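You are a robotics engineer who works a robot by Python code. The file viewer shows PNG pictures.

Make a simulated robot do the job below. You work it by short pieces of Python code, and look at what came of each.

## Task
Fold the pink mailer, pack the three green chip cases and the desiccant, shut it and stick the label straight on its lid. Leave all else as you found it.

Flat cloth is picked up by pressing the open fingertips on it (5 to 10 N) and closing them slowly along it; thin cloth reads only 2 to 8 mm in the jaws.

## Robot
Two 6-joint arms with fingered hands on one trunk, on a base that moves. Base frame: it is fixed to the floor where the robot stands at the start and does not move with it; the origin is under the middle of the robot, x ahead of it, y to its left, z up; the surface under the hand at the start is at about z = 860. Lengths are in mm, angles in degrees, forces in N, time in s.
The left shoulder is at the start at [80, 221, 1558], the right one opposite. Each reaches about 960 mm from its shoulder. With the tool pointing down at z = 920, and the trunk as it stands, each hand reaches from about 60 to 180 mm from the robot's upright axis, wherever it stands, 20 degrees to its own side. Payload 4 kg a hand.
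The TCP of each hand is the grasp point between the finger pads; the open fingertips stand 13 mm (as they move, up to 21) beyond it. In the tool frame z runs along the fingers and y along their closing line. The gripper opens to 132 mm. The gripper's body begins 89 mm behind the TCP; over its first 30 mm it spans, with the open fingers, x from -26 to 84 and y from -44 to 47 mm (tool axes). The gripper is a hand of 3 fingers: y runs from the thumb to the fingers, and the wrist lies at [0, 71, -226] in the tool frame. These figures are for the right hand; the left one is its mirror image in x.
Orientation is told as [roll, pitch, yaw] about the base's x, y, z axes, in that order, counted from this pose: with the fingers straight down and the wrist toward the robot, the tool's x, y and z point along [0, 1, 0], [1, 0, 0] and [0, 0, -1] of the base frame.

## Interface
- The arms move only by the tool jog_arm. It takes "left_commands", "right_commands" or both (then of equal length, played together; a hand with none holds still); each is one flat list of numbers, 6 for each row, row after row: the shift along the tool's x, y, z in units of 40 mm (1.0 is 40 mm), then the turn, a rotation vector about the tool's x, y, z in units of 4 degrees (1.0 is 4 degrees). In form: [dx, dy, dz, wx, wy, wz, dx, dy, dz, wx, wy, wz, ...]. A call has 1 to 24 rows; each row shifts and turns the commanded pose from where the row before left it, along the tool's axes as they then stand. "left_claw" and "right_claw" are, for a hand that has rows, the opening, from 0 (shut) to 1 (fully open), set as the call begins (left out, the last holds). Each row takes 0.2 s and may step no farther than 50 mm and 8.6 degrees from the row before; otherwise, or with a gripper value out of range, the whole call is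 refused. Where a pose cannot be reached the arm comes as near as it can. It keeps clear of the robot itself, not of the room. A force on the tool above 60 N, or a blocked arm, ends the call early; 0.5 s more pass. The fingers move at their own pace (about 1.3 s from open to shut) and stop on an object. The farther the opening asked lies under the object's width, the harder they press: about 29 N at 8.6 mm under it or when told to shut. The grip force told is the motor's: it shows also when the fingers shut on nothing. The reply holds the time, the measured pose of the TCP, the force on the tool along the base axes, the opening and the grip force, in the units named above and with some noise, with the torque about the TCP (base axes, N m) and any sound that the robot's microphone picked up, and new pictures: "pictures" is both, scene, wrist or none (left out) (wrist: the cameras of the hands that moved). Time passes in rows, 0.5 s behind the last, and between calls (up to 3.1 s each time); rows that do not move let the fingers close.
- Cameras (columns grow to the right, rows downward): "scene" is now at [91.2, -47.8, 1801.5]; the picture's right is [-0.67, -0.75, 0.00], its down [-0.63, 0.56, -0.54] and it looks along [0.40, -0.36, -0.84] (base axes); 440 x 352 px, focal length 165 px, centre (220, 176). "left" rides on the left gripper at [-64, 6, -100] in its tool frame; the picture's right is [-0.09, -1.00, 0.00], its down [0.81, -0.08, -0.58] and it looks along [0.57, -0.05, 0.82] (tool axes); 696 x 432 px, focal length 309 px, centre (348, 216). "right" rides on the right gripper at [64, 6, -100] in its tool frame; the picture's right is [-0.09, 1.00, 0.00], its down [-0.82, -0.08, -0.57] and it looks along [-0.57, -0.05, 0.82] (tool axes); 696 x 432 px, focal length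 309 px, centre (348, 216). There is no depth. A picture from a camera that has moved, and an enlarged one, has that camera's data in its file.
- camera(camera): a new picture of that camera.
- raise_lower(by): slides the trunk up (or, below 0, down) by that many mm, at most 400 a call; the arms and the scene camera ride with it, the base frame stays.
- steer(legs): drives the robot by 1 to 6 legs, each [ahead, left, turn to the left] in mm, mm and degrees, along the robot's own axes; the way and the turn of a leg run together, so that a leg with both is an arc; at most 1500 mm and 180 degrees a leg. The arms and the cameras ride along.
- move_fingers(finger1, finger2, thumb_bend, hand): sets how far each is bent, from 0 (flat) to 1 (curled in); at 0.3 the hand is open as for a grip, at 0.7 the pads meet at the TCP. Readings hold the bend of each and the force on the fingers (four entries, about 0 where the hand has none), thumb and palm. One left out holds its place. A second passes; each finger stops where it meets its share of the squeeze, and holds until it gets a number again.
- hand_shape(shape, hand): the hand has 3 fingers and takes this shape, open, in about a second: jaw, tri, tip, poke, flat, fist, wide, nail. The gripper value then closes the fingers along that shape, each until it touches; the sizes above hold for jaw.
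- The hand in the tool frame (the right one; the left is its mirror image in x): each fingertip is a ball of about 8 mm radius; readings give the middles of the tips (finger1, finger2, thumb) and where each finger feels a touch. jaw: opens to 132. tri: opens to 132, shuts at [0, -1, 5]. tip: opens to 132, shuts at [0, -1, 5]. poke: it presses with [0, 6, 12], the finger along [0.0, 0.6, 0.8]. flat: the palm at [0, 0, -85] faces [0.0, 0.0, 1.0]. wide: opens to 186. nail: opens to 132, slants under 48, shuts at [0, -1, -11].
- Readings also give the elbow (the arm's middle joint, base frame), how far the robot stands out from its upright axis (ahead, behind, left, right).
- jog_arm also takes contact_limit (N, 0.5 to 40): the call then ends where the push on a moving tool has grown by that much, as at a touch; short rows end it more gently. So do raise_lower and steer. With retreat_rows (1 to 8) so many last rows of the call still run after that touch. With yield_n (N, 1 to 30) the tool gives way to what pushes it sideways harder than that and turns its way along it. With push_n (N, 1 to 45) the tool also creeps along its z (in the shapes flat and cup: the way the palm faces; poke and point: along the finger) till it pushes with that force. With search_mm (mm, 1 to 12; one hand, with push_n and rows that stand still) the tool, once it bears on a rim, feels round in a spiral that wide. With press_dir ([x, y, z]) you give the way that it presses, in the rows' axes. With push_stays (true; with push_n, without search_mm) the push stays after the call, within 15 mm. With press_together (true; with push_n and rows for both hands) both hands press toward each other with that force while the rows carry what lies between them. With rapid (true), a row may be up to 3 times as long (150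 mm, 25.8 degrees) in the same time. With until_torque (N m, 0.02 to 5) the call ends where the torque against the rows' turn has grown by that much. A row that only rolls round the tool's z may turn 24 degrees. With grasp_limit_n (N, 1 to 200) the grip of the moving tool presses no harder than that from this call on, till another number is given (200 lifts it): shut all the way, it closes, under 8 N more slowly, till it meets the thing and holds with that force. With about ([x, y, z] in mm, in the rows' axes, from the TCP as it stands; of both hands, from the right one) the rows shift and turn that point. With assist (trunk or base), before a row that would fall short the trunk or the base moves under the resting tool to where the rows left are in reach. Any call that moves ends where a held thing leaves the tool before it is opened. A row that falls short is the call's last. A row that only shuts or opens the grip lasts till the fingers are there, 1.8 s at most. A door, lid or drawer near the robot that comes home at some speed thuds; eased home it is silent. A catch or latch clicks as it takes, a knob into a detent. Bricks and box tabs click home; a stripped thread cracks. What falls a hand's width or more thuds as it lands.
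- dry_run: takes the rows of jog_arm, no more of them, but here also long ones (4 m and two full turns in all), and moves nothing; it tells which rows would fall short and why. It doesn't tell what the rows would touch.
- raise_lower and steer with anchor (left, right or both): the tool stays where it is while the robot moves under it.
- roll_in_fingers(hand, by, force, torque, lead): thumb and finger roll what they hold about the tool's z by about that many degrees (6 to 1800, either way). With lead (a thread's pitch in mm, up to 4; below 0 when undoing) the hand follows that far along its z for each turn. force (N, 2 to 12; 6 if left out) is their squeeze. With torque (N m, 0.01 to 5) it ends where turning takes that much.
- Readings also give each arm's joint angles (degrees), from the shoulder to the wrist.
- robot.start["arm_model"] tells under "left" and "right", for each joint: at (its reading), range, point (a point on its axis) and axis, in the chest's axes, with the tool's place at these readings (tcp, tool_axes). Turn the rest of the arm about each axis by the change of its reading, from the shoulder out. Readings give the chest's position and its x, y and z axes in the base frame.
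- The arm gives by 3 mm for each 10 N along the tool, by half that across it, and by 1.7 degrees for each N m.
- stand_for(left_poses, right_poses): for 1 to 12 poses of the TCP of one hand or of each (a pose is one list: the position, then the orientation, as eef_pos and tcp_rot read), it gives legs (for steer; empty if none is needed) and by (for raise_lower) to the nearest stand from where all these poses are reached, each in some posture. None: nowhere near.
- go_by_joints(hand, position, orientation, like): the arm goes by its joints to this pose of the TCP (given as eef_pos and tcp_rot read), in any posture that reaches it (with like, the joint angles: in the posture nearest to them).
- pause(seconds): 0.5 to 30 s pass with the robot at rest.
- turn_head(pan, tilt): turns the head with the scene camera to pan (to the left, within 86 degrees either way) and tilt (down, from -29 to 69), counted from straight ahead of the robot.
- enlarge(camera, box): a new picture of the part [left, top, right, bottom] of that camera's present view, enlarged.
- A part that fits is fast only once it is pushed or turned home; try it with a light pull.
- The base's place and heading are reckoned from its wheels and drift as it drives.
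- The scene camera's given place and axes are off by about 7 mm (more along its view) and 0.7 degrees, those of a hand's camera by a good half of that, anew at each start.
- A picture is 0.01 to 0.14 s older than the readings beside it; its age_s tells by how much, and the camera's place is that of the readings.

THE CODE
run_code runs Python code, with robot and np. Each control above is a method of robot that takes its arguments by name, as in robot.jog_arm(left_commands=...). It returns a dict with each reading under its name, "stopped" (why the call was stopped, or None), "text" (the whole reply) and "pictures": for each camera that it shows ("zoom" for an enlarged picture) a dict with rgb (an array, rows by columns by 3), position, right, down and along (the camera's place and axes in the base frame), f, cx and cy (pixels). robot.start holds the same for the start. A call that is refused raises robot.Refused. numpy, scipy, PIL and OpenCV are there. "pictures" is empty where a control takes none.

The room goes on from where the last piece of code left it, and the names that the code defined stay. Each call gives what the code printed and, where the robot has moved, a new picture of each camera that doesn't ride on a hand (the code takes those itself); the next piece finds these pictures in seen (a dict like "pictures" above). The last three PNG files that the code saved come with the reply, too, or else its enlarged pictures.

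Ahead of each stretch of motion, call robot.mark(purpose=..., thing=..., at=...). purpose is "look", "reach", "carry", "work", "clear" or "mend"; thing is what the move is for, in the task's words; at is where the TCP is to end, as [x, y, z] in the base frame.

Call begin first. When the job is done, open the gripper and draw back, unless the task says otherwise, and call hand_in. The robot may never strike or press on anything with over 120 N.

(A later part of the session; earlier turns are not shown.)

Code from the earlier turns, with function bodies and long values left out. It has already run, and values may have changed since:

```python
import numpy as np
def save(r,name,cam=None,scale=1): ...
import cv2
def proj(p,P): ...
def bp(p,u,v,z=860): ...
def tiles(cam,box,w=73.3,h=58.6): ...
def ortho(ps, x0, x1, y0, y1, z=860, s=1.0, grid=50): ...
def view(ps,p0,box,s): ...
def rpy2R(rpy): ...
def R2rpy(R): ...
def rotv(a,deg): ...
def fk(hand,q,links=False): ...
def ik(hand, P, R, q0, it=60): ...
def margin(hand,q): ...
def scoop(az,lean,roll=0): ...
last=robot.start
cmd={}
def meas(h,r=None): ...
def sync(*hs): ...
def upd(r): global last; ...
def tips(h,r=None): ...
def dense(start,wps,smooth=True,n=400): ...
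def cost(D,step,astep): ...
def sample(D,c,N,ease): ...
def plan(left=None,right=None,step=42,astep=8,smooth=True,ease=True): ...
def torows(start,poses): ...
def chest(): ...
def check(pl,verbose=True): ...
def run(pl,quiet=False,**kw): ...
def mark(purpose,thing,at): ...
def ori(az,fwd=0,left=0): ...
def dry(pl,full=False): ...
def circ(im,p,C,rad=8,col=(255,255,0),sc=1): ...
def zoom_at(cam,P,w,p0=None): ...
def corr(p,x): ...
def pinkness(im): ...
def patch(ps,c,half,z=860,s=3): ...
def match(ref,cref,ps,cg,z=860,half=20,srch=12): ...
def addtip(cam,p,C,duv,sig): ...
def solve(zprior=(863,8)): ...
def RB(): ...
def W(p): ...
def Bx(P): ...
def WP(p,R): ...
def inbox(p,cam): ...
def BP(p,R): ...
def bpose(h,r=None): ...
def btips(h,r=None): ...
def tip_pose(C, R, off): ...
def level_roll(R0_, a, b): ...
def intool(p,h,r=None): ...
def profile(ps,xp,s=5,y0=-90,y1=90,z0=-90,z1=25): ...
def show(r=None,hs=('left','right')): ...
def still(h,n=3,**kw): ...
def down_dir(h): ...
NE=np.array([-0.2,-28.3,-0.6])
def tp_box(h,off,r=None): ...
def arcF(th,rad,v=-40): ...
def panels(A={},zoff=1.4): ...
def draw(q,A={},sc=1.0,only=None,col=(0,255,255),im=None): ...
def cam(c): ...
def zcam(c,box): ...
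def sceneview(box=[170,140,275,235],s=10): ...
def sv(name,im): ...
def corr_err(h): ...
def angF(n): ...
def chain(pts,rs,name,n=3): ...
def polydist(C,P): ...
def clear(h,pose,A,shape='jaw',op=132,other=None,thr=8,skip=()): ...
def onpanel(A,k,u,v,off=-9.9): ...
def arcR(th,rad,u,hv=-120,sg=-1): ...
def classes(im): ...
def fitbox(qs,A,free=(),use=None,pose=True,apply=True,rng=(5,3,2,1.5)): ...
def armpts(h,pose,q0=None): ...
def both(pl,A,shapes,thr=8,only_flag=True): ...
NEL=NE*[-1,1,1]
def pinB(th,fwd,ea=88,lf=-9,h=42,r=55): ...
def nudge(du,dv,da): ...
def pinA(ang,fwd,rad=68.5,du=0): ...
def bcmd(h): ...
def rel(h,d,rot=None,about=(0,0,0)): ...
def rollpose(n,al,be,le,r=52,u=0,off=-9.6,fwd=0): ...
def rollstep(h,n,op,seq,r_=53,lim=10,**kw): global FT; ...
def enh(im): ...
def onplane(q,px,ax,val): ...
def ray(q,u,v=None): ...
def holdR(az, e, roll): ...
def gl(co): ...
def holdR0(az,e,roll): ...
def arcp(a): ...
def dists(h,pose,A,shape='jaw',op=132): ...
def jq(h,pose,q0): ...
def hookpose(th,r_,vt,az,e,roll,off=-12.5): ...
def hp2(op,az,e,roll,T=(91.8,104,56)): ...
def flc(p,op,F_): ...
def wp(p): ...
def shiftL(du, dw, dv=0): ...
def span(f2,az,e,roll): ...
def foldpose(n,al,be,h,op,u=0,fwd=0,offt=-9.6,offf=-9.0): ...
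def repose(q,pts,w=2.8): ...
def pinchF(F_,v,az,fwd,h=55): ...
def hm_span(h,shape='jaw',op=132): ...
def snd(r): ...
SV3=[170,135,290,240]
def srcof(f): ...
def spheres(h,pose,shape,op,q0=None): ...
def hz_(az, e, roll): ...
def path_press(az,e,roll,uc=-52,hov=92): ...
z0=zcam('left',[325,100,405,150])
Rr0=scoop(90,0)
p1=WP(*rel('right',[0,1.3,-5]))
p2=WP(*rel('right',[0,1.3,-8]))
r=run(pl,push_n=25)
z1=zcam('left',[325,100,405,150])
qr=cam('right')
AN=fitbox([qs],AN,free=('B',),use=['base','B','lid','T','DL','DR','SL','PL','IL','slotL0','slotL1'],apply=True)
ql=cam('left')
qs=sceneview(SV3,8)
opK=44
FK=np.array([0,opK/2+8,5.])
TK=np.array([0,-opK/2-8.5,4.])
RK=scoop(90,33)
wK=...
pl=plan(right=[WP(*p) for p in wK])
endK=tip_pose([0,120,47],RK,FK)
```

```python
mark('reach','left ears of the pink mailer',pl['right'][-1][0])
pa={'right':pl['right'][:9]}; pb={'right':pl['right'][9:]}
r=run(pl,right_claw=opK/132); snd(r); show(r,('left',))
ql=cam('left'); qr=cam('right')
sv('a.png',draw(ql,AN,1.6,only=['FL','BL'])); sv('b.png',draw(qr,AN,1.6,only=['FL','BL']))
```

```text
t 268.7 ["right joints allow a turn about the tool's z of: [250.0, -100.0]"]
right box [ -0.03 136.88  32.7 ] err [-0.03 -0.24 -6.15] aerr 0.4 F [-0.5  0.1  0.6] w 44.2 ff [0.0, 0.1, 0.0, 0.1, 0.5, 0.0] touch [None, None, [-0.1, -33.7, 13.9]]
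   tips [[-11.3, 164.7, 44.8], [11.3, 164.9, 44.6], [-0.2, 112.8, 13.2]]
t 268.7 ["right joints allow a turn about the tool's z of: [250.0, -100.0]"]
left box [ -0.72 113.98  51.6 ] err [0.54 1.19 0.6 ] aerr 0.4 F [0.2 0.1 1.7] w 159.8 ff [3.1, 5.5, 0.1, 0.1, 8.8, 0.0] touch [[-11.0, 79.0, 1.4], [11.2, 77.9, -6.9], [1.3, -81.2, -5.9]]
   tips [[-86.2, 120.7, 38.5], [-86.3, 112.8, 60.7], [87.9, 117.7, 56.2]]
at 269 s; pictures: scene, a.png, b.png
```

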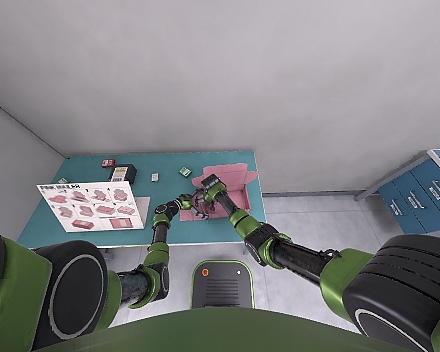

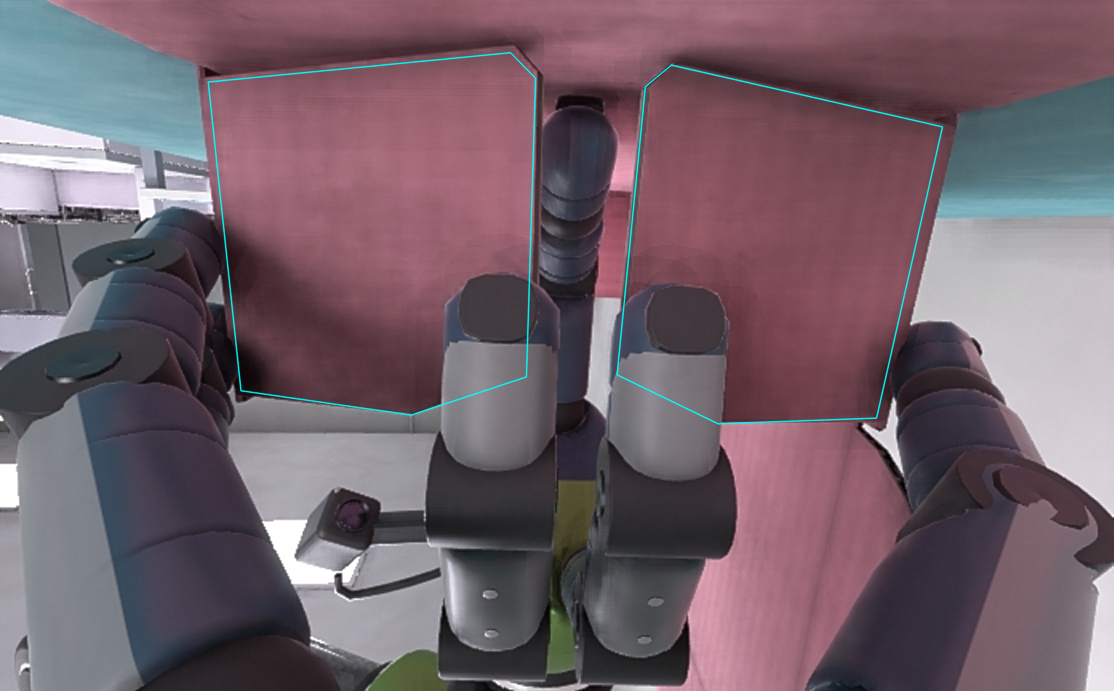

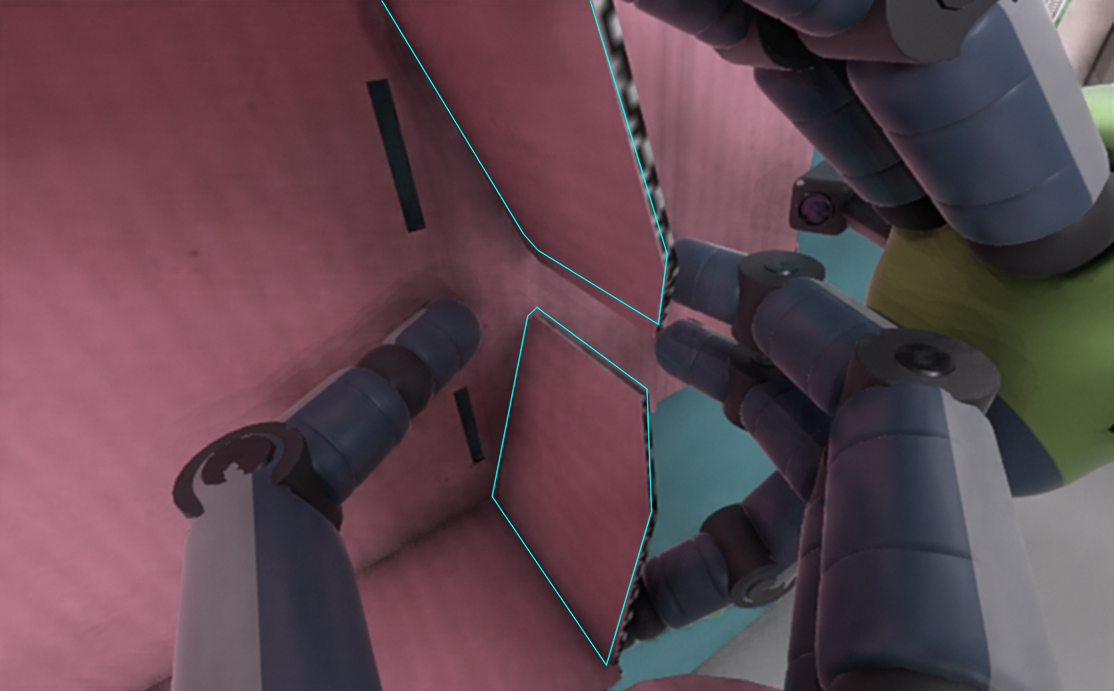

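```python
sync('right')
w1=tip_pose([0.5,157,48.5],RK,FK); w2=tip_pose([0.5,124,48.5],RK,FK); w3=tip_pose([0.5,120,46.5],RK,FK)
pl=plan(right=[WP(*w) for w in (w1,w2,w3)],step=14)
mark('work','left ears of the pink mailer (hold them in)',pl['right'][-1][0])
r=run(pl,quiet=True)
r=still('right',5,push_n=16,press_dir=down_dir('right'),push_stays=True); show(r)
ql=cam('left'); qr=cam('right'); AK=dict(AN,FL=100,BL=100)
sv('a.png',draw(ql,AK,1.6,only=['FL','BL'])); sv('b.png',draw(qr,AK,1.6,only=['FL','BL']))
```

```text
t 272.0 ["right joints allow a turn about the tool's z of: [260.0, -90.0]"]
left box [ -0.82 113.98  51.7 ] err [0.44 1.19 0.7 ] aerr 0.4 F [1.25 2.52 2.27] w 159.8 ff [3.2, 5.7, 0.1, 0.0, 10.3, 0.1] touch [[-11.5, 79.3, 0.9], [11.9, 78.1, -7.2], [1.0, -80.5, -5.5]]
   tips [[-86.3, 120.7, 38.6], [-86.4, 112.8, 60.8], [87.8, 117.7, 56.3]]
right box [ 1.78 89.77 29.9 ] err [ 1.28 -2.34 -4.45] aerr 0.6 F [-2.12 -3.82 12.21] w 41.7 ff [0.3, 0.1, 0.0, 0.1, 18.9, 0.1] touch [None, None, [1.2, -28.6, 14.1]]
   tips [[-9.5, 117.6, 41.8], [13.1, 117.8, 41.7], [1.2, 68.5, 12.4]]
at 272 s; pictures: scene, a.png, b.png
```

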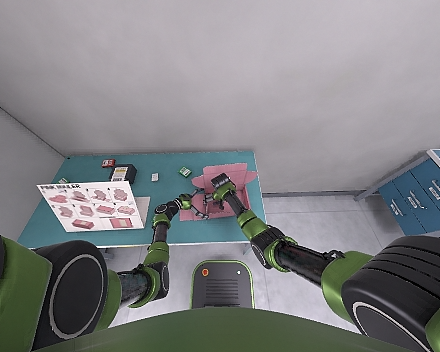

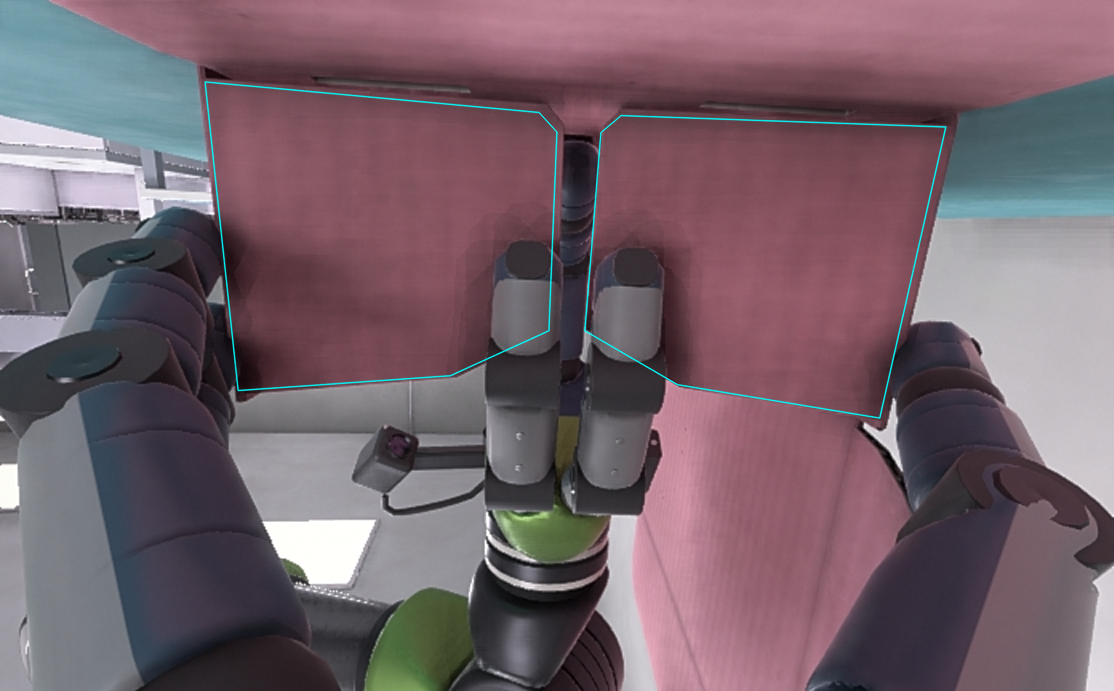

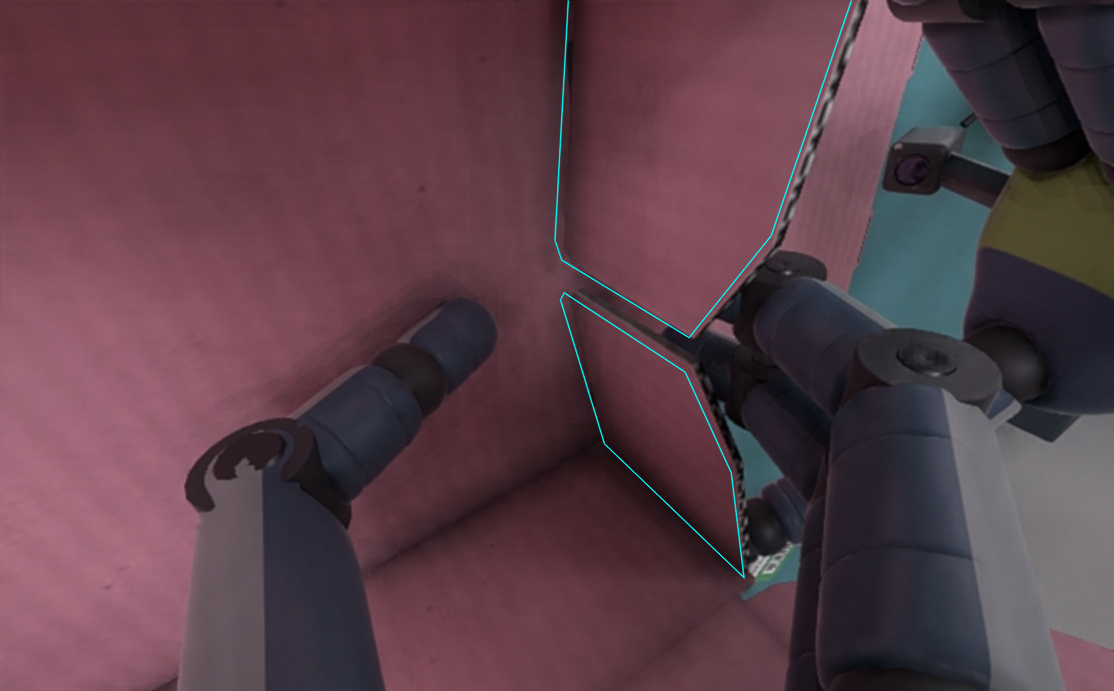

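```python
P0_,R0_=bcmd('left')
wps=[(P0_,R0_),(P0_-R0_[:,2]*45,R0_),(np.array([-15,205,105.]),hz_(0,32,0))]
p0={'left':[cmd['left']]*2}; p1=plan(left=[WP(*p) for p in wps[1:]]); pl={'left':p0['left']+p1['left']}; check(pl)
both(p1,AK,{'left':('wide',186),'right':('jaw',opK)},thr=10)
mark('clear','pink mailer',pl['left'][-1][0])
r=run(pl,left_claw=1.0,grasp_limit_n=20); snd(r)
r=upd(robot.hand_shape(shape='nail',hand='left')); show(r); sync('left')
qs=sceneview([150,135,290,240],8)
AK=fitbox([qs],AK,free=('B',),use=['base','B','lid','T','DL','DR','SL','PL','IL'],apply=False)
qr=cam('right')
sv('c.png',draw(qs,AK,1.0,only=['F','B','lid','T','SL','IL'])); sv('b.png',draw(qr,AK,1.6,only=['FL','BL']))
```

```text
left 6 margins [30, 30, 29, 23, 16, 13] end q [ 26.95  -8.32   0.    87.79  68.26 -63.21 158.34]
t 275.3 ["left joints allow a turn about the tool's z of: [90.0, -10.0]"]
left box [-15.86 204.74 105.8 ] err [-0.86 -0.26  0.8 ] aerr 0.3 F [0.1 0.2 0.9] w 186.0 ff [0.0, 0.0, 0.1, 0.1, 0.1, 0.0] touch None
   tips [[-117.8, 221.6, 103.3], [-117.8, 209.1, 123.4], [86.9, 217.9, 113.8]]
t 276.2 []
left box [-15.66 204.64 105.5 ] err [-0.66 -0.36  0.5 ] aerr 0.3 F [-0.6  0.   1.1] w 130.9 ff [0.0, 0.0, 0.1, 0.0, 0.0, 0.1] touch None
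   tips [[-90.2, 206.4, 92.7], [-90.7, 194.2, 113.6], [59.9, 202.8, 103.2]]
right box [ 0.6  94.08 34.3 ] err [ 0.1   1.96 -0.05] aerr 0.3 F [-3.99  3.12 16.8 ] w 44.3 ff [0.4, 0.2, 0.1, 0.0, 16.8, 0.1] touch [None, None, [-0.4, -33.6, 14.4]]
   tips [[-10.6, 121.8, 46.5], [12.0, 122.0, 46.3], [0.2, 70.6, 14.0]]
fit n [216] rms 0.70 pose [ 0.05 -1.03 -0.25] {'B': 84.9}
at 276 s; pictures: scene, c.png, b.png
```

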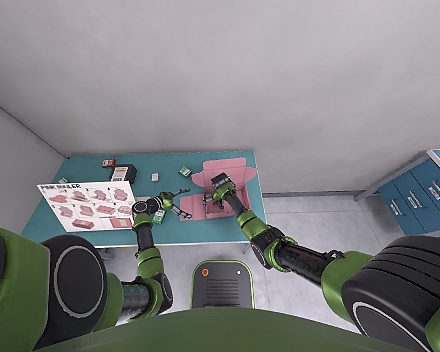

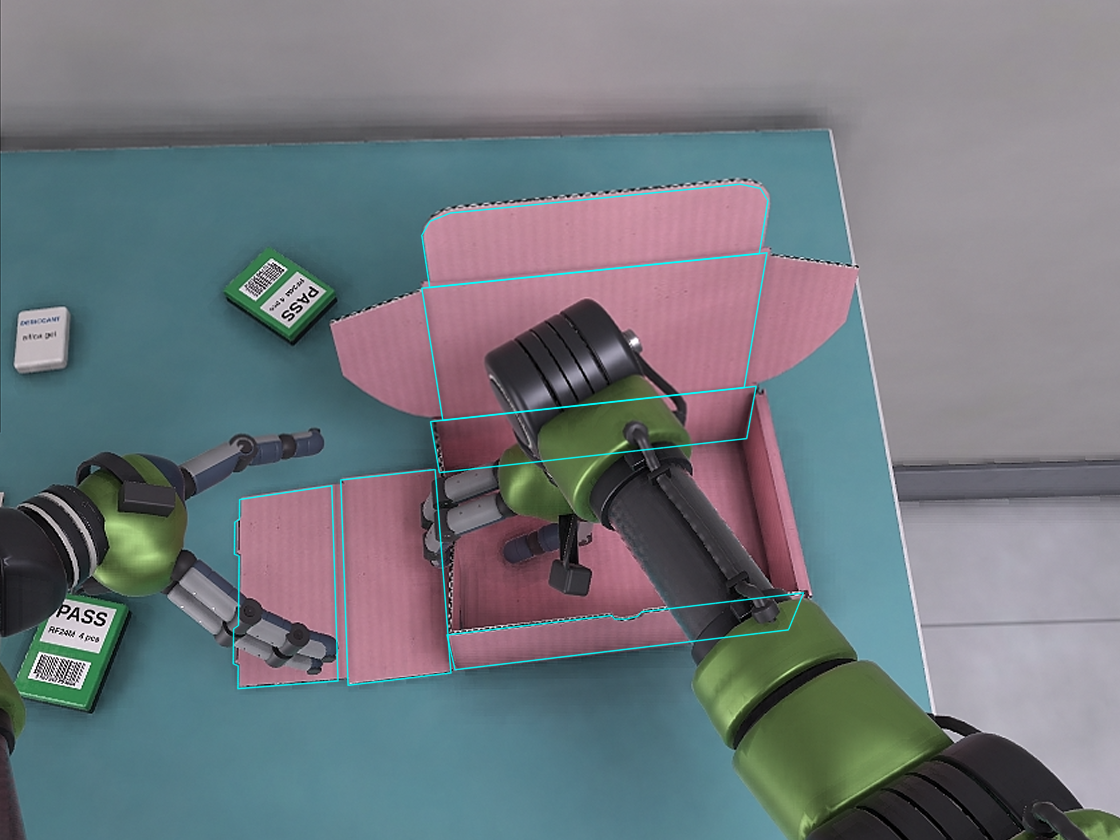

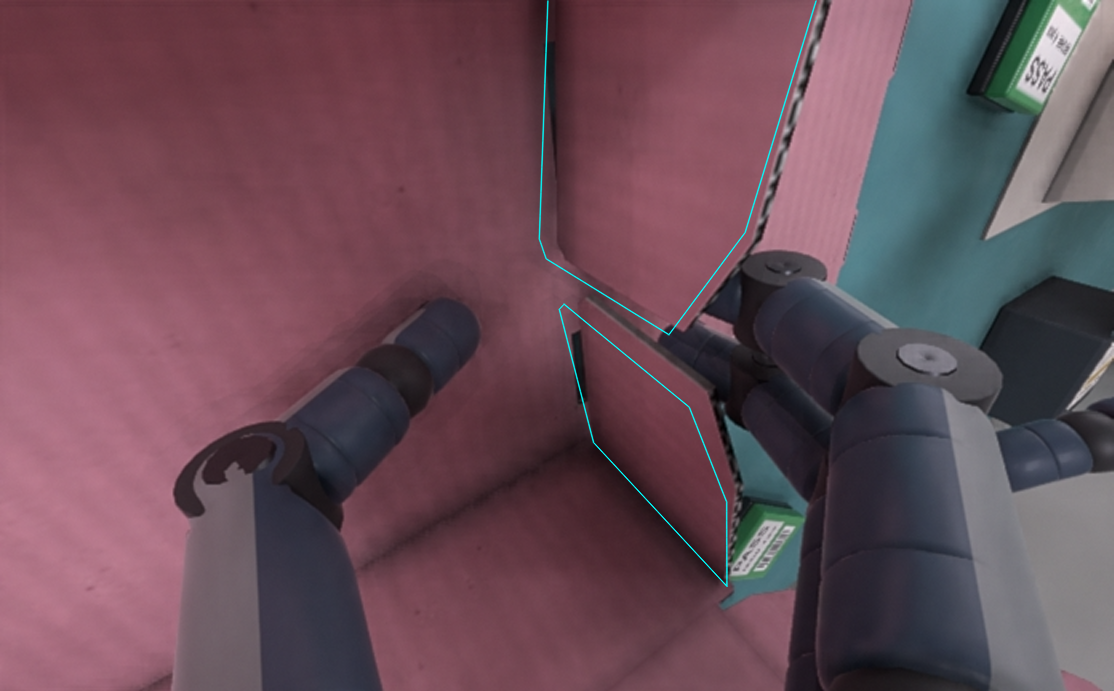

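```python
AK.update(FL=96,BL=93)
for px in ((130,600),(92,707),(15,697)): print('case1 top',onplane(qs,px,2,22).round(0))
for px in ((226,291),(271,250),(336,290),(292,335)): print('case2 top',onplane(qs,px,2,22).round(0))
for px in ((19,310),(69,306),(66,367),(15,371)): print('des',onplane(qs,px,2,10).round(0))
def jpath(h,q0,q1,n=30):
    c,Ax=chest(); out=[]
    for t in np.linspace(0,1,n+1)[1:]:
        p,R=fk(h,np.array(q0)*(1-t)+np.array(q1)*t)[:2]; out.append((Bx(c+Ax@p),RB().T@Ax@R))
    return out
RnL=scoop(-90,26.5); preN=tip_pose([0,292,40],RnL,NEL)
q1,e=jq('left',preN,[6,1,0,82,-14,-83,-88]); q0=np.array(last['left_joint angles']); print(q0,q1.round(0))
JP=jpath('left',q0,q1,12)
for p in JP:
    nL,CL,rL,_=spheres('left',p,'nail',40)
    print(p[0].round(0),p[1][:,2].round(2),'vmax',round((CL[:,1]+rL)[:-9].max()),'wmin',round((CL[:,2]-rL).min()),clear('left',p,AK,'nail',40,other=(bpose('right'),'jaw',44),thr=20))
```

```text
case1 top [ -6. 348.  22.]
case1 top [-80. 370.  22.]
case1 top [-67. 423.  22.]
case2 top [255. 283.  22.]
case2 top [292. 246.  22.]
case2 top [244. 193.  22.]
case2 top [205. 229.  22.]
des [265. 456.  10.]
des [264. 415.  10.]
des [205. 413.  10.]
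des [206. 454.  10.]
[ 26.8  -9.    0.   89.   67.9 -62.9 159. ] [  9.   0.   0.  90. -14. -89. -92.]
[-23. 230.  66.] [-0.04 -0.62 -0.78] vmax 441 wmin 56 []
[-17. 264.  39.] [-0.01 -0.35 -0.94] vmax 435 wmin 32 []
[ -1. 298.  27.] [ 0.1  -0.09 -0.99] vmax 429 wmin 26 []
[ 24. 323.  27.] [ 0.27  0.1  -0.96] vmax 422 wmin 27 []
[ 51. 335.  37.] [ 0.46  0.18 -0.87] vmax 415 wmin 32 []
[ 75. 332.  49.] [ 0.62  0.15 -0.77] vmax 408 wmin 37 []
[ 90. 317.  60.] [ 0.73  0.03 -0.69] vmax 400 wmin 41 []
[ 94. 295.  66.] [ 0.74 -0.14 -0.65] vmax 392 wmin 41 []
[ 85. 274.  66.] [ 0.66 -0.32 -0.68] vmax 383 wmin 41 []
[ 64. 259.  61.] [ 0.5  -0.45 -0.74] vmax 374 wmin 41 []
[ 34. 255.  55.] [ 0.26 -0.5  -0.82] vmax 365 wmin 40 []
[ -0. 266.  52.] [-0.   -0.45 -0.89] vmax 366 wmin 42 []
at 276 s; pictures: none, as the robot has not moved
```

```python
preN=tip_pose([14,287,22],RnL,NEL); q1,e=jq('left',preN,q1)
JP=jpath('left',q0,q1,12); ts=np.linspace(0,1,13)[1:]
wps=[(p+np.sin(np.pi*t)**0.8*np.array([-25,-22,70]),R) for (p,R),t in zip(JP,ts)]
pl=plan(left=[WP(*p) for p in wps],step=60,astep=17); check(pl)
for P,R in pl['left']:
    p=(Bx(P),RB().T@R); nL,CL,rL,_=spheres('left',p,'nail',40)
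    print(p[0].round(0),'vmax',round((CL[:,1]+rL)[:-9].max()),'wmin',round((CL[:,2]-rL).min()),clear('left',p,AK,'nail',40,other=(bpose('right'),'jaw',44),thr=30))
both(pl,AK,{'left':('jaw',132),'right':('jaw',44)},thr=15); dry(pl)
```

```text
left 19 margins [19, 29, 41, 43, 41, 38, 36, 34, 31, 29, 28, 27, 25, 25, 25, 25, 26, 27, 28] end q [  8.35   2.56   0.    83.78 -13.55 -86.33 -90.4 ]
[-23. 210.  99.] vmax 444 wmin 87 []
[-30. 222.  88.] vmax 434 wmin 77 []
[-30. 241.  78.] vmax 427 wmin 70 []
[-28. 261.  75.] vmax 419 wmin 70 []
[-18. 280.  74.] vmax 412 wmin 74 []
[ -4. 297.  79.] vmax 406 wmin 78 []
[ 12. 308.  86.] vmax 400 wmin 87 []
[ 29. 314.  95.] vmax 393 wmin 91 []
[ 46. 312. 105.] vmax 387 wmin 95 []
[ 61. 307. 112.] vmax 383 wmin 98 []
[ 72. 296. 116.] vmax 377 wmin 97 []
[ 79. 282. 116.] vmax 372 wmin 93 []
[ 80. 268. 113.] vmax 368 wmin 88 []
[ 76. 255. 103.] vmax 363 wmin 79 []
[ 66. 244.  91.] vmax 359 wmin 70 []
[ 52. 243.  75.] vmax 358 wmin 58 []
[ 35. 245.  58.] vmax 352 wmin 44 []
[ 21. 254.  42.] vmax 357 wmin 31 ['IL-thtip 30']
[ 14. 261.  34.] vmax 361 wmin 24 ['IL-thtip 26']
17 {'left': ['table-thtip -6']} L-R f1tip f2 52
18 {'left': ['table-thtip -11']} L-R f1tip f2 58
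every row is in reach
at 276 s; pictures: scene
```

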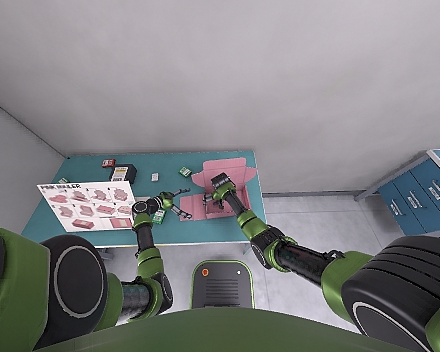

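```python
mark('reach','edge of the left inner wall of the pink mailer',pl['left'][-1][0])
r=run(pl,left_claw=0.3,rapid=True); snd(r); show(r,('right',))
ql=cam('left'); im=draw(ql,AK,2,only=['IL','SL','PL'])
P,R=bpose('left')
for pt in (P+R@NEL,): uv,_=proj(ql,pt[None]); cv2.circle(im,tuple((uv[0]*2).astype(int)),4,(255,0,0),1)
sv('a.png',im); print(P+R@NEL, last['left_fingertips'])
```

```text
t 280.6 ["left joints allow a turn about the tool's z of: [70.0, -60.0]"]
left box [ 15.26 261.62  33.4 ] err [ 1.53  0.21 -0.73] aerr 0.2 F [ 0.3 -0.9 -0.4] w 40.6 ff [0.0, 0.1, 0.0, 0.1, 0.1, 0.0] touch None
   tips [[3.0, 241.5, 55.5], [27.1, 242.1, 56.5], [14.7, 292.6, 30.7]]
t 280.6 ["left joints allow a turn about the tool's z of: [70.0, -60.0]"]
right box [ 0.7  93.58 34.2 ] err [ 0.2   1.46 -0.15] aerr 0.3 F [-3.49  2.01 15.9 ] w 44.0 ff [0.3, 0.3, 0.0, 0.1, 17.0, 0.0] touch [None, None, [-0.8, -34.3, 14.1]]
   tips [[-10.5, 121.4, 46.4], [12.1, 121.5, 46.2], [0.3, 70.0, 13.9]]
[ 15.47 287.19  21.27] [[-12.2, 27.9, -10.8], [11.9, 27.8, -11.9], [-0.5, -28.9, -11.4]]
at 281 s; pictures: scene, a.png
```

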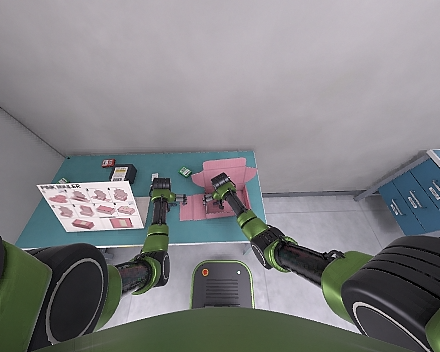

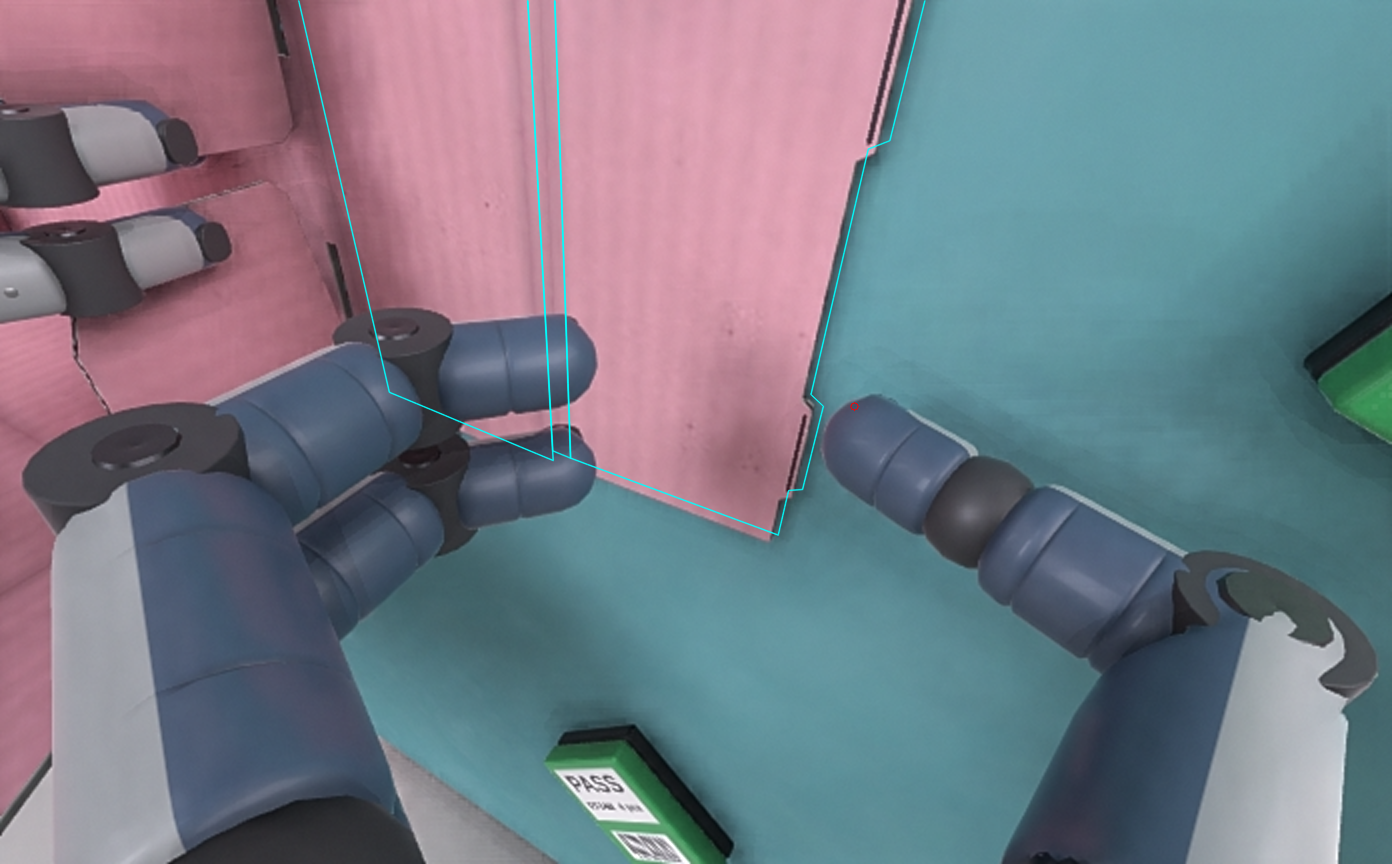

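```python
E=[onplane(ql,(x/2,y/2),2,2.8) for x,y in ((857,163),(803,398),(778,502),(769,538))]; print(np.round(E,1))
ev=float(np.interp(14,[E[0][0],E[1][0]],[E[0][1],E[1][1]])); print(ev)
sync('left')
pl=plan(left=[WP(*tip_pose([14,ev+5,4],RnL,NEL))],step=10,ease=False)
r=run(pl,quiet=True)
r=run({'left':[WP(*tip_pose([14,ev+4.5,z_],RnL,NEL)) for z_ in (2,0.5,-1,-1)]}); P,R=bpose('left'); print('nail',P+R@NEL)
```

```text
[[-24.3 273.    2.8]
 [ 28.5 272.8   2.8]
 [ 62.  272.4   2.8]
 [ 75.8 272.2   2.8]]
272.88842173994726
t 282.7 ["left joints allow a turn about the tool's z of: [70.0, -80.0]"]
left box [ 15.33 252.62  11.6 ] err [1.53 0.83 0.51] aerr 0.1 F [-1.3  -0.09  1.  ] w 40.1 ff [0.1, 0.1, 0.0, 0.0, 1.3, 0.0] touch [None, None, [-0.6, -28.2, -1.8]]
   tips [[3.2, 232.4, 33.7], [27.3, 233.0, 34.6], [14.8, 283.6, 9.0]]
nail [ 15.49 278.24  -0.45]
at 283 s; pictures: scene
```

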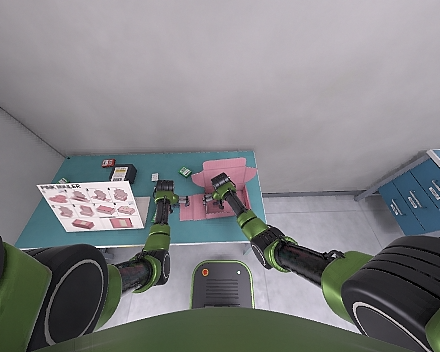

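```python
mark('work','left side of the pink mailer (lift its edge)',W([14,ev-28,11]))
r=run({'left':[WP(*tip_pose([14,ev+d_,-1.2],RnL,NEL)) for d_ in (2,-0.5,-2.2,-3.5,-3.5)]}); P,R=bpose('left'); print('nail',P+R@NEL); show(r,('right',))
z1=zcam('left',[340,130,500,260]); sv('a.png',z1['rgb'])
```

```text
t 283.8 ["left joints allow a turn about the tool's z of: [70.0, -80.0]"]
left box [ 16.21 247.12  12.  ] err [2.41 3.32 1.11] aerr 0.4 F [-0.58  4.8   3.3 ] w 41.4 ff [0.0, 0.0, 0.0, 0.1, 5.6, 0.0] touch [None, None, [-1.3, -28.7, -3.5]]
   tips [[4.0, 226.8, 34.0], [28.1, 227.4, 35.0], [16.0, 280.2, 10.0]]
nail [ 16.42 272.77   0.04]
t 283.8 ["left joints allow a turn about the tool's z of: [70.0, -80.0]"]
right box [ 0.7  93.88 34.1 ] err [ 0.2   1.76 -0.25] aerr 0.3 F [-3.39  2.41 16.  ] w 44.5 ff [0.2, 0.1, 0.1, 0.0, 16.5, 0.0] touch [None, None, [-0.2, -33.6, 14.1]]
   tips [[-10.5, 121.6, 46.2], [12.1, 121.8, 46.1], [0.4, 70.3, 13.8]]
at 284 s; pictures: scene, a.png
```

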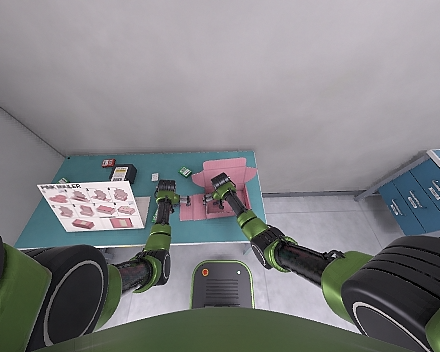

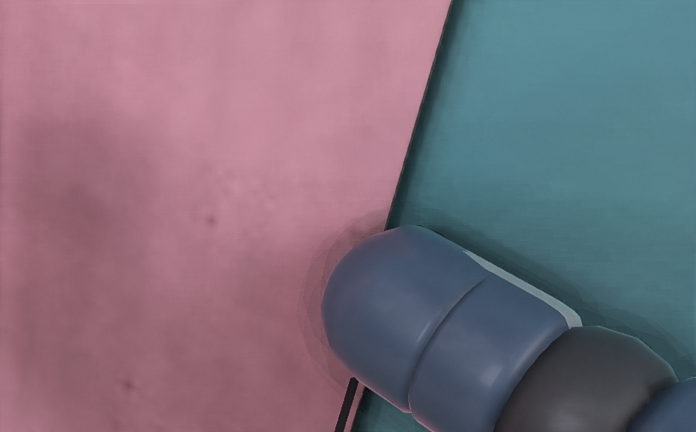

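```python
hv=ev-150
def nailL(al):
    rad=np.interp(al,[0,30,60,80],[146.5,145.3,144.3,143.8]); t=np.radians(al)
    return tip_pose([14,hv+rad*np.cos(t),-1.2+np.interp(al,[0,20],[0,1.5])+rad*np.sin(t)],scoop(-90,26.5+0.25*al),NEL)
pl=plan(left=[WP(*nailL(a_)) for a_ in (3,8,15,22,30)],step=10)
for a_ in (30,50,65,72):
    p=nailL(a_); print(a_,clear('left',p,dict(AK,SL=a_-2,IL=5),'nail',40,other=(bpose('right'),'jaw',44),thr=10),clear('right',bpose('right'),dict(AK,SL=a_-2,IL=5),'jaw',44,thr=10))
r=run(pl); P,R=bpose('left'); print('nail',P+R@NEL); show(r,('right',))
ql=cam('left'); sv('a.png',draw(ql,dict(AK,SL=29,IL=2),1.6,only=['IL','SL','PL']))
```

```text
30 ['IL-thtip -5'] ['base-thtip 3', 'FL-f1 -3', 'BL-f2 -7']
50 ['IL-thtip -5'] ['base-thtip 3', 'FL-f1 -3', 'BL-f2 -7']
65 ['IL-thtip -4'] ['base-thtip 3', 'FL-f1 -3', 'BL-f2 -7']
72 ['IL-thtip -3'] ['base-thtip 3', 'FL-f1 -3', 'BL-f2 -7', 'SL-f1tip 9']
t 286.4 ["left joints allow a turn about the tool's z of: [70.0, -30.0]"]
left box [ 16.32 224.32  88.4 ] err [ 2.52 -0.61  0.12] aerr 0.2 F [ 0.7 -0.   0.3] w 40.0 ff [0.0, 0.1, 0.1, 0.0, 0.0, 0.0] touch None
   tips [[4.2, 207.2, 113.0], [28.3, 208.0, 113.8], [15.9, 255.3, 81.9]]
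nail [ 16.44 248.09  73.03]
t 286.4 ["left joints allow a turn about the tool's z of: [70.0, -30.0]"]
right box [ 2.6  93.47 33.  ] err [ 2.1   1.35 -1.35] aerr 0.4 F [-3.49  2.61 16.1 ] w 44.8 ff [0.3, 0.2, 0.0, 0.0, 16.3, 0.1] touch [None, None, [0.3, -33.5, 13.3]]
   tips [[-8.6, 121.3, 45.1], [14.0, 121.4, 45.0], [2.2, 69.9, 12.7]]
at 286 s; pictures: scene, a.png
```

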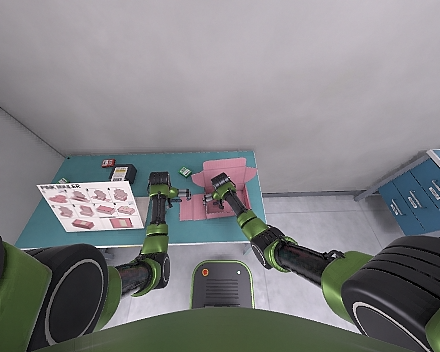

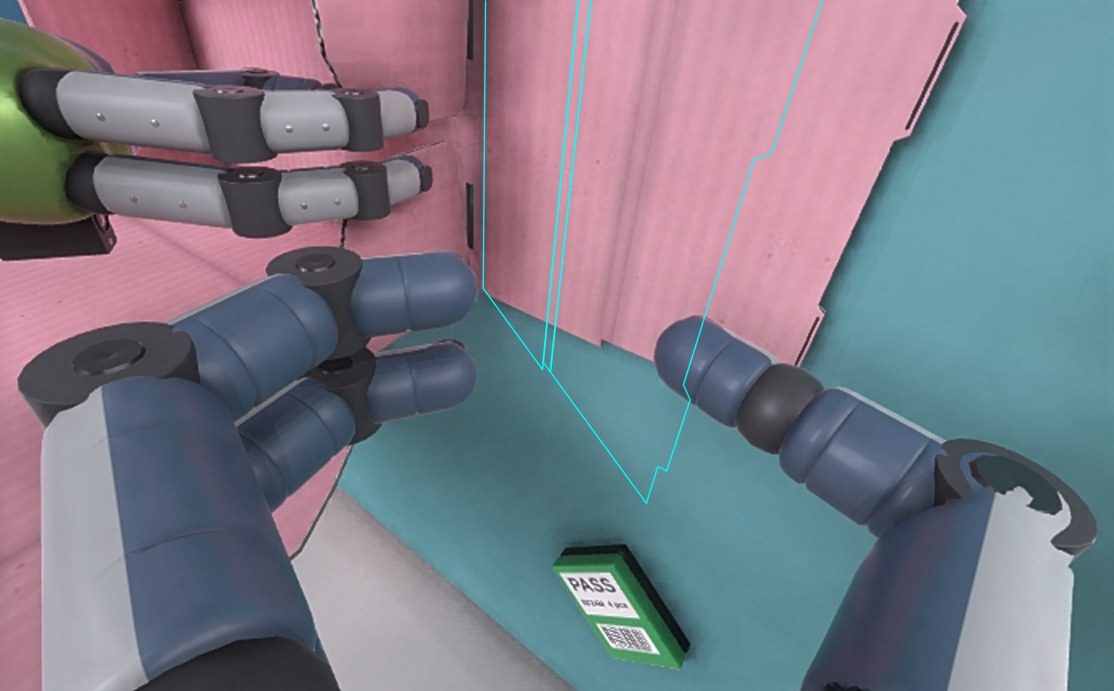

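```python
ql=cam('left')
for nm,px in (('edge',(893,145)),('edge',(820,303)),('tabtip',(965,18)),('corner SL',(601,346)),('hinge',(483,290))):
    print(nm,onplane(ql,(px[0]/1.6,px[1]/1.6),2,2.8).round(1))
z1=zcam('left',[380,170,520,280]); sv('b.png',enh(z1['rgb']))
sv('a.png',draw(ql,dict(AK,SL=0,IL=0),1.6,only=['IL','SL','PL']))
qr=cam('right'); sv('c.png',cv2.resize(qr['rgb'],None,fx=1.6,fy=1.6))
```

```text
edge [-23.  273.    2.8]
edge [ 28.2 273.    2.8]
tabtip [-52.9 275.6   2.8]
corner SL [ 83.  195.9   2.8]
hinge [ 81.3 123.4   2.8]
at 286 s; pictures: b.png, a.png, c.png
```

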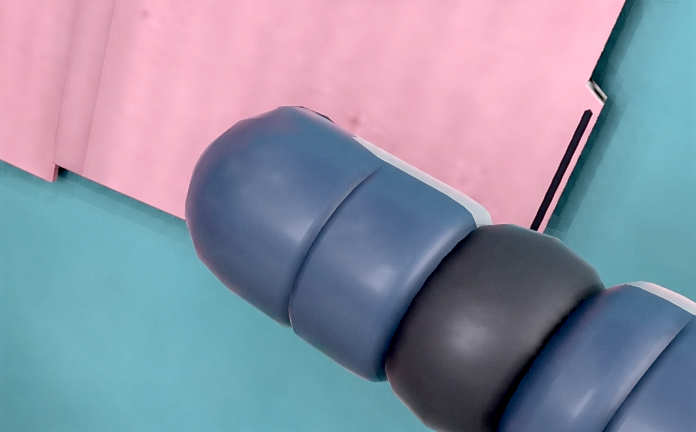

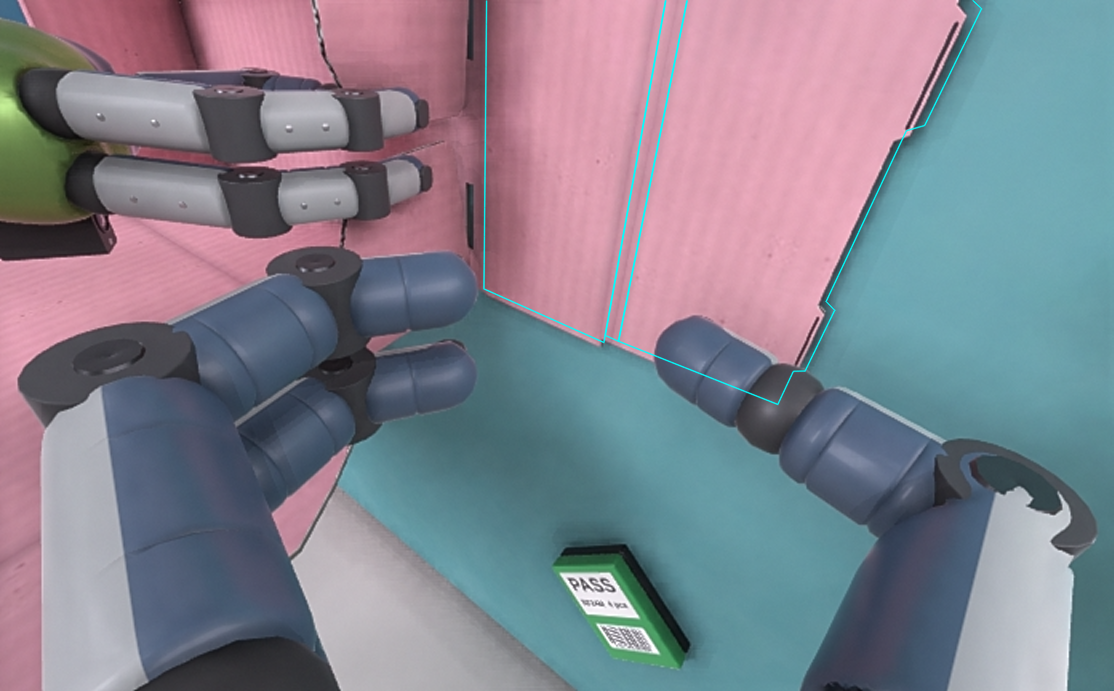

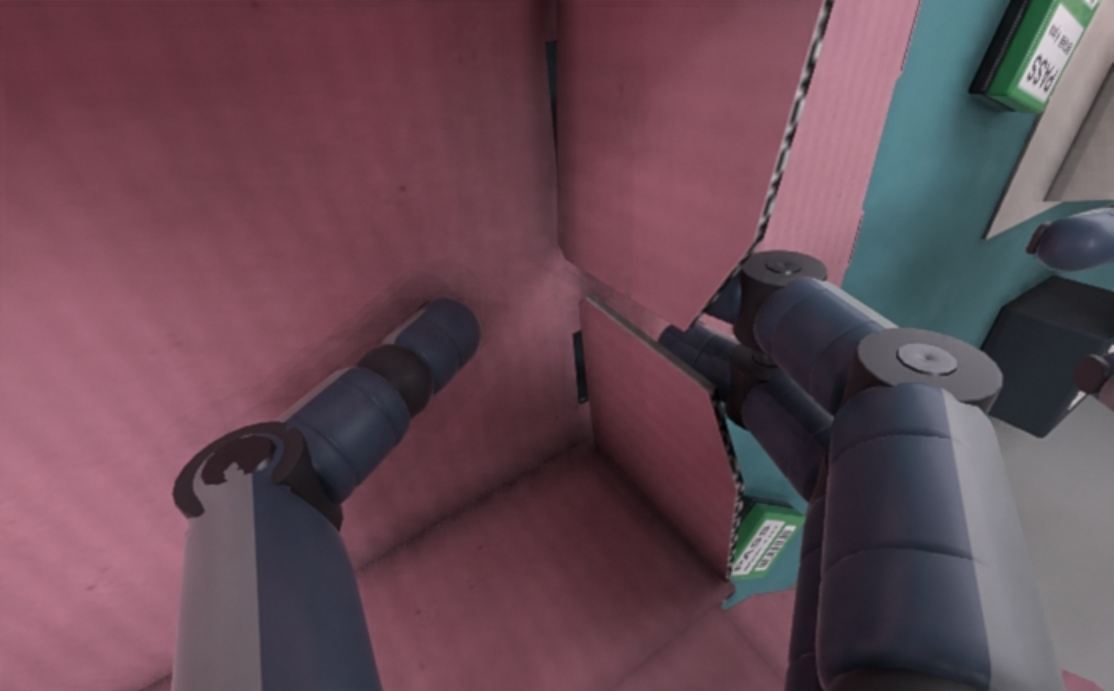

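```python
def descr(p,off):
    P,R=p; z=R[:,2]; y=R[:,1]
    return (P+R@off).round(1).tolist(), 'lean %.1f az %.0f'%(np.degrees(np.arccos(-z[2])),np.degrees(np.arctan2(y[1],y[0])))
for nm in ['wps2','seqL','wL','SEQB','w1','w2','w3','hB','rB','Rs','A1','A2','low','NCL','seq','Rn','RnL']:
    v_=globals()[nm]
    try:
        if isinstance(v_,list) and isinstance(v_[0],tuple) and np.shape(v_[0][1])==(3,3):
            print(nm); [print('   ',descr(p,NE)) for p in v_]
        else: print(nm,np.round(v_,2) if isinstance(v_,np.ndarray) else v_)
    except Exception as ex: print(nm,'?',ex)
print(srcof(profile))
z1=zcam('left',[215,45,285,130]); sv('a.png',enh(z1['rgb']))
z2=zcam('right',[630,120,696,180]); sv('b.png',enh(z2['rgb']))
```

```text
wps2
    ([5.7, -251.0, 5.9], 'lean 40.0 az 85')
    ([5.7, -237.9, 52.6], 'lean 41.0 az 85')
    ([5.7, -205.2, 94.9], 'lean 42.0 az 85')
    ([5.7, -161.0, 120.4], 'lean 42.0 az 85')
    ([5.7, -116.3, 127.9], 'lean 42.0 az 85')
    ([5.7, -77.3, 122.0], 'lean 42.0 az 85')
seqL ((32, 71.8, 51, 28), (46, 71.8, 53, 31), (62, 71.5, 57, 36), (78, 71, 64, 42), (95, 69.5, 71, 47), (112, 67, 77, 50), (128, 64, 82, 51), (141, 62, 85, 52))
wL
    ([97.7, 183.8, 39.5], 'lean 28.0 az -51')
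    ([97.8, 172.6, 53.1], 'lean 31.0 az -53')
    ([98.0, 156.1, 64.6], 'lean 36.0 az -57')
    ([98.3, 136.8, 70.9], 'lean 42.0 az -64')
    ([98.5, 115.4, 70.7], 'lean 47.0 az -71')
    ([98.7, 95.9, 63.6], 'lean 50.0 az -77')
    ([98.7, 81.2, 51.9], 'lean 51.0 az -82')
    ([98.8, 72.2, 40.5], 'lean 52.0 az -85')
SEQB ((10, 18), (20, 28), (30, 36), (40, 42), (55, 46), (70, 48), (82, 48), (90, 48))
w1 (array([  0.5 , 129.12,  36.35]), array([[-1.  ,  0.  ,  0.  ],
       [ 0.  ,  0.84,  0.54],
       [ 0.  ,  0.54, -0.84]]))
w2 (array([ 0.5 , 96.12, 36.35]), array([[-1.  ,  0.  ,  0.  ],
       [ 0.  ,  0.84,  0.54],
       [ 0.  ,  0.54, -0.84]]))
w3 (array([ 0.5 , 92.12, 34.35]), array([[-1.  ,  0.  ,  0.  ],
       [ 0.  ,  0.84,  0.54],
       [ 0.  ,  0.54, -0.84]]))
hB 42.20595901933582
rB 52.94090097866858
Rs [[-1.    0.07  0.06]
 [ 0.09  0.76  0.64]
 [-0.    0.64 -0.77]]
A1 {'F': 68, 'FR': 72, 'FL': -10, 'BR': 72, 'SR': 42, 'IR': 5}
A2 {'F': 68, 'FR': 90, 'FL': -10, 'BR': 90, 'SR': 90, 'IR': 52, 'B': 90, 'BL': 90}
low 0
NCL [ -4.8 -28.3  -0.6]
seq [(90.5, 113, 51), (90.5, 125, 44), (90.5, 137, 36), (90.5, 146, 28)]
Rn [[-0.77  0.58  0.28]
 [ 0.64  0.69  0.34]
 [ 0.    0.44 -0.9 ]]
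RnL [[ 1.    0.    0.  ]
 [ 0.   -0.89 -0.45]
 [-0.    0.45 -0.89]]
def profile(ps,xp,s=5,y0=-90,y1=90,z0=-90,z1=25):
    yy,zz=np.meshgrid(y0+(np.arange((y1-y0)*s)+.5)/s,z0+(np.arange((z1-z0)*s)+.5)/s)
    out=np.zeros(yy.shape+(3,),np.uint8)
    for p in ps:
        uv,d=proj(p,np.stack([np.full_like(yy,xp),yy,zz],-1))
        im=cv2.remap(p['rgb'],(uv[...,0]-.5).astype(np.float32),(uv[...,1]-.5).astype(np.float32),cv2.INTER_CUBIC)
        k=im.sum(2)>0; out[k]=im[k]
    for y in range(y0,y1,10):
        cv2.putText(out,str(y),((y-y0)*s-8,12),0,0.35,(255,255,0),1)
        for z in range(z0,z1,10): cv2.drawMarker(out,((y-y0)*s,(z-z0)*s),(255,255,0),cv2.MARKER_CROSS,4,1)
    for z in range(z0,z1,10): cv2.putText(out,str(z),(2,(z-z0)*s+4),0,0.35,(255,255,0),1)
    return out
at 286 s; pictures: a.png, b.png
```

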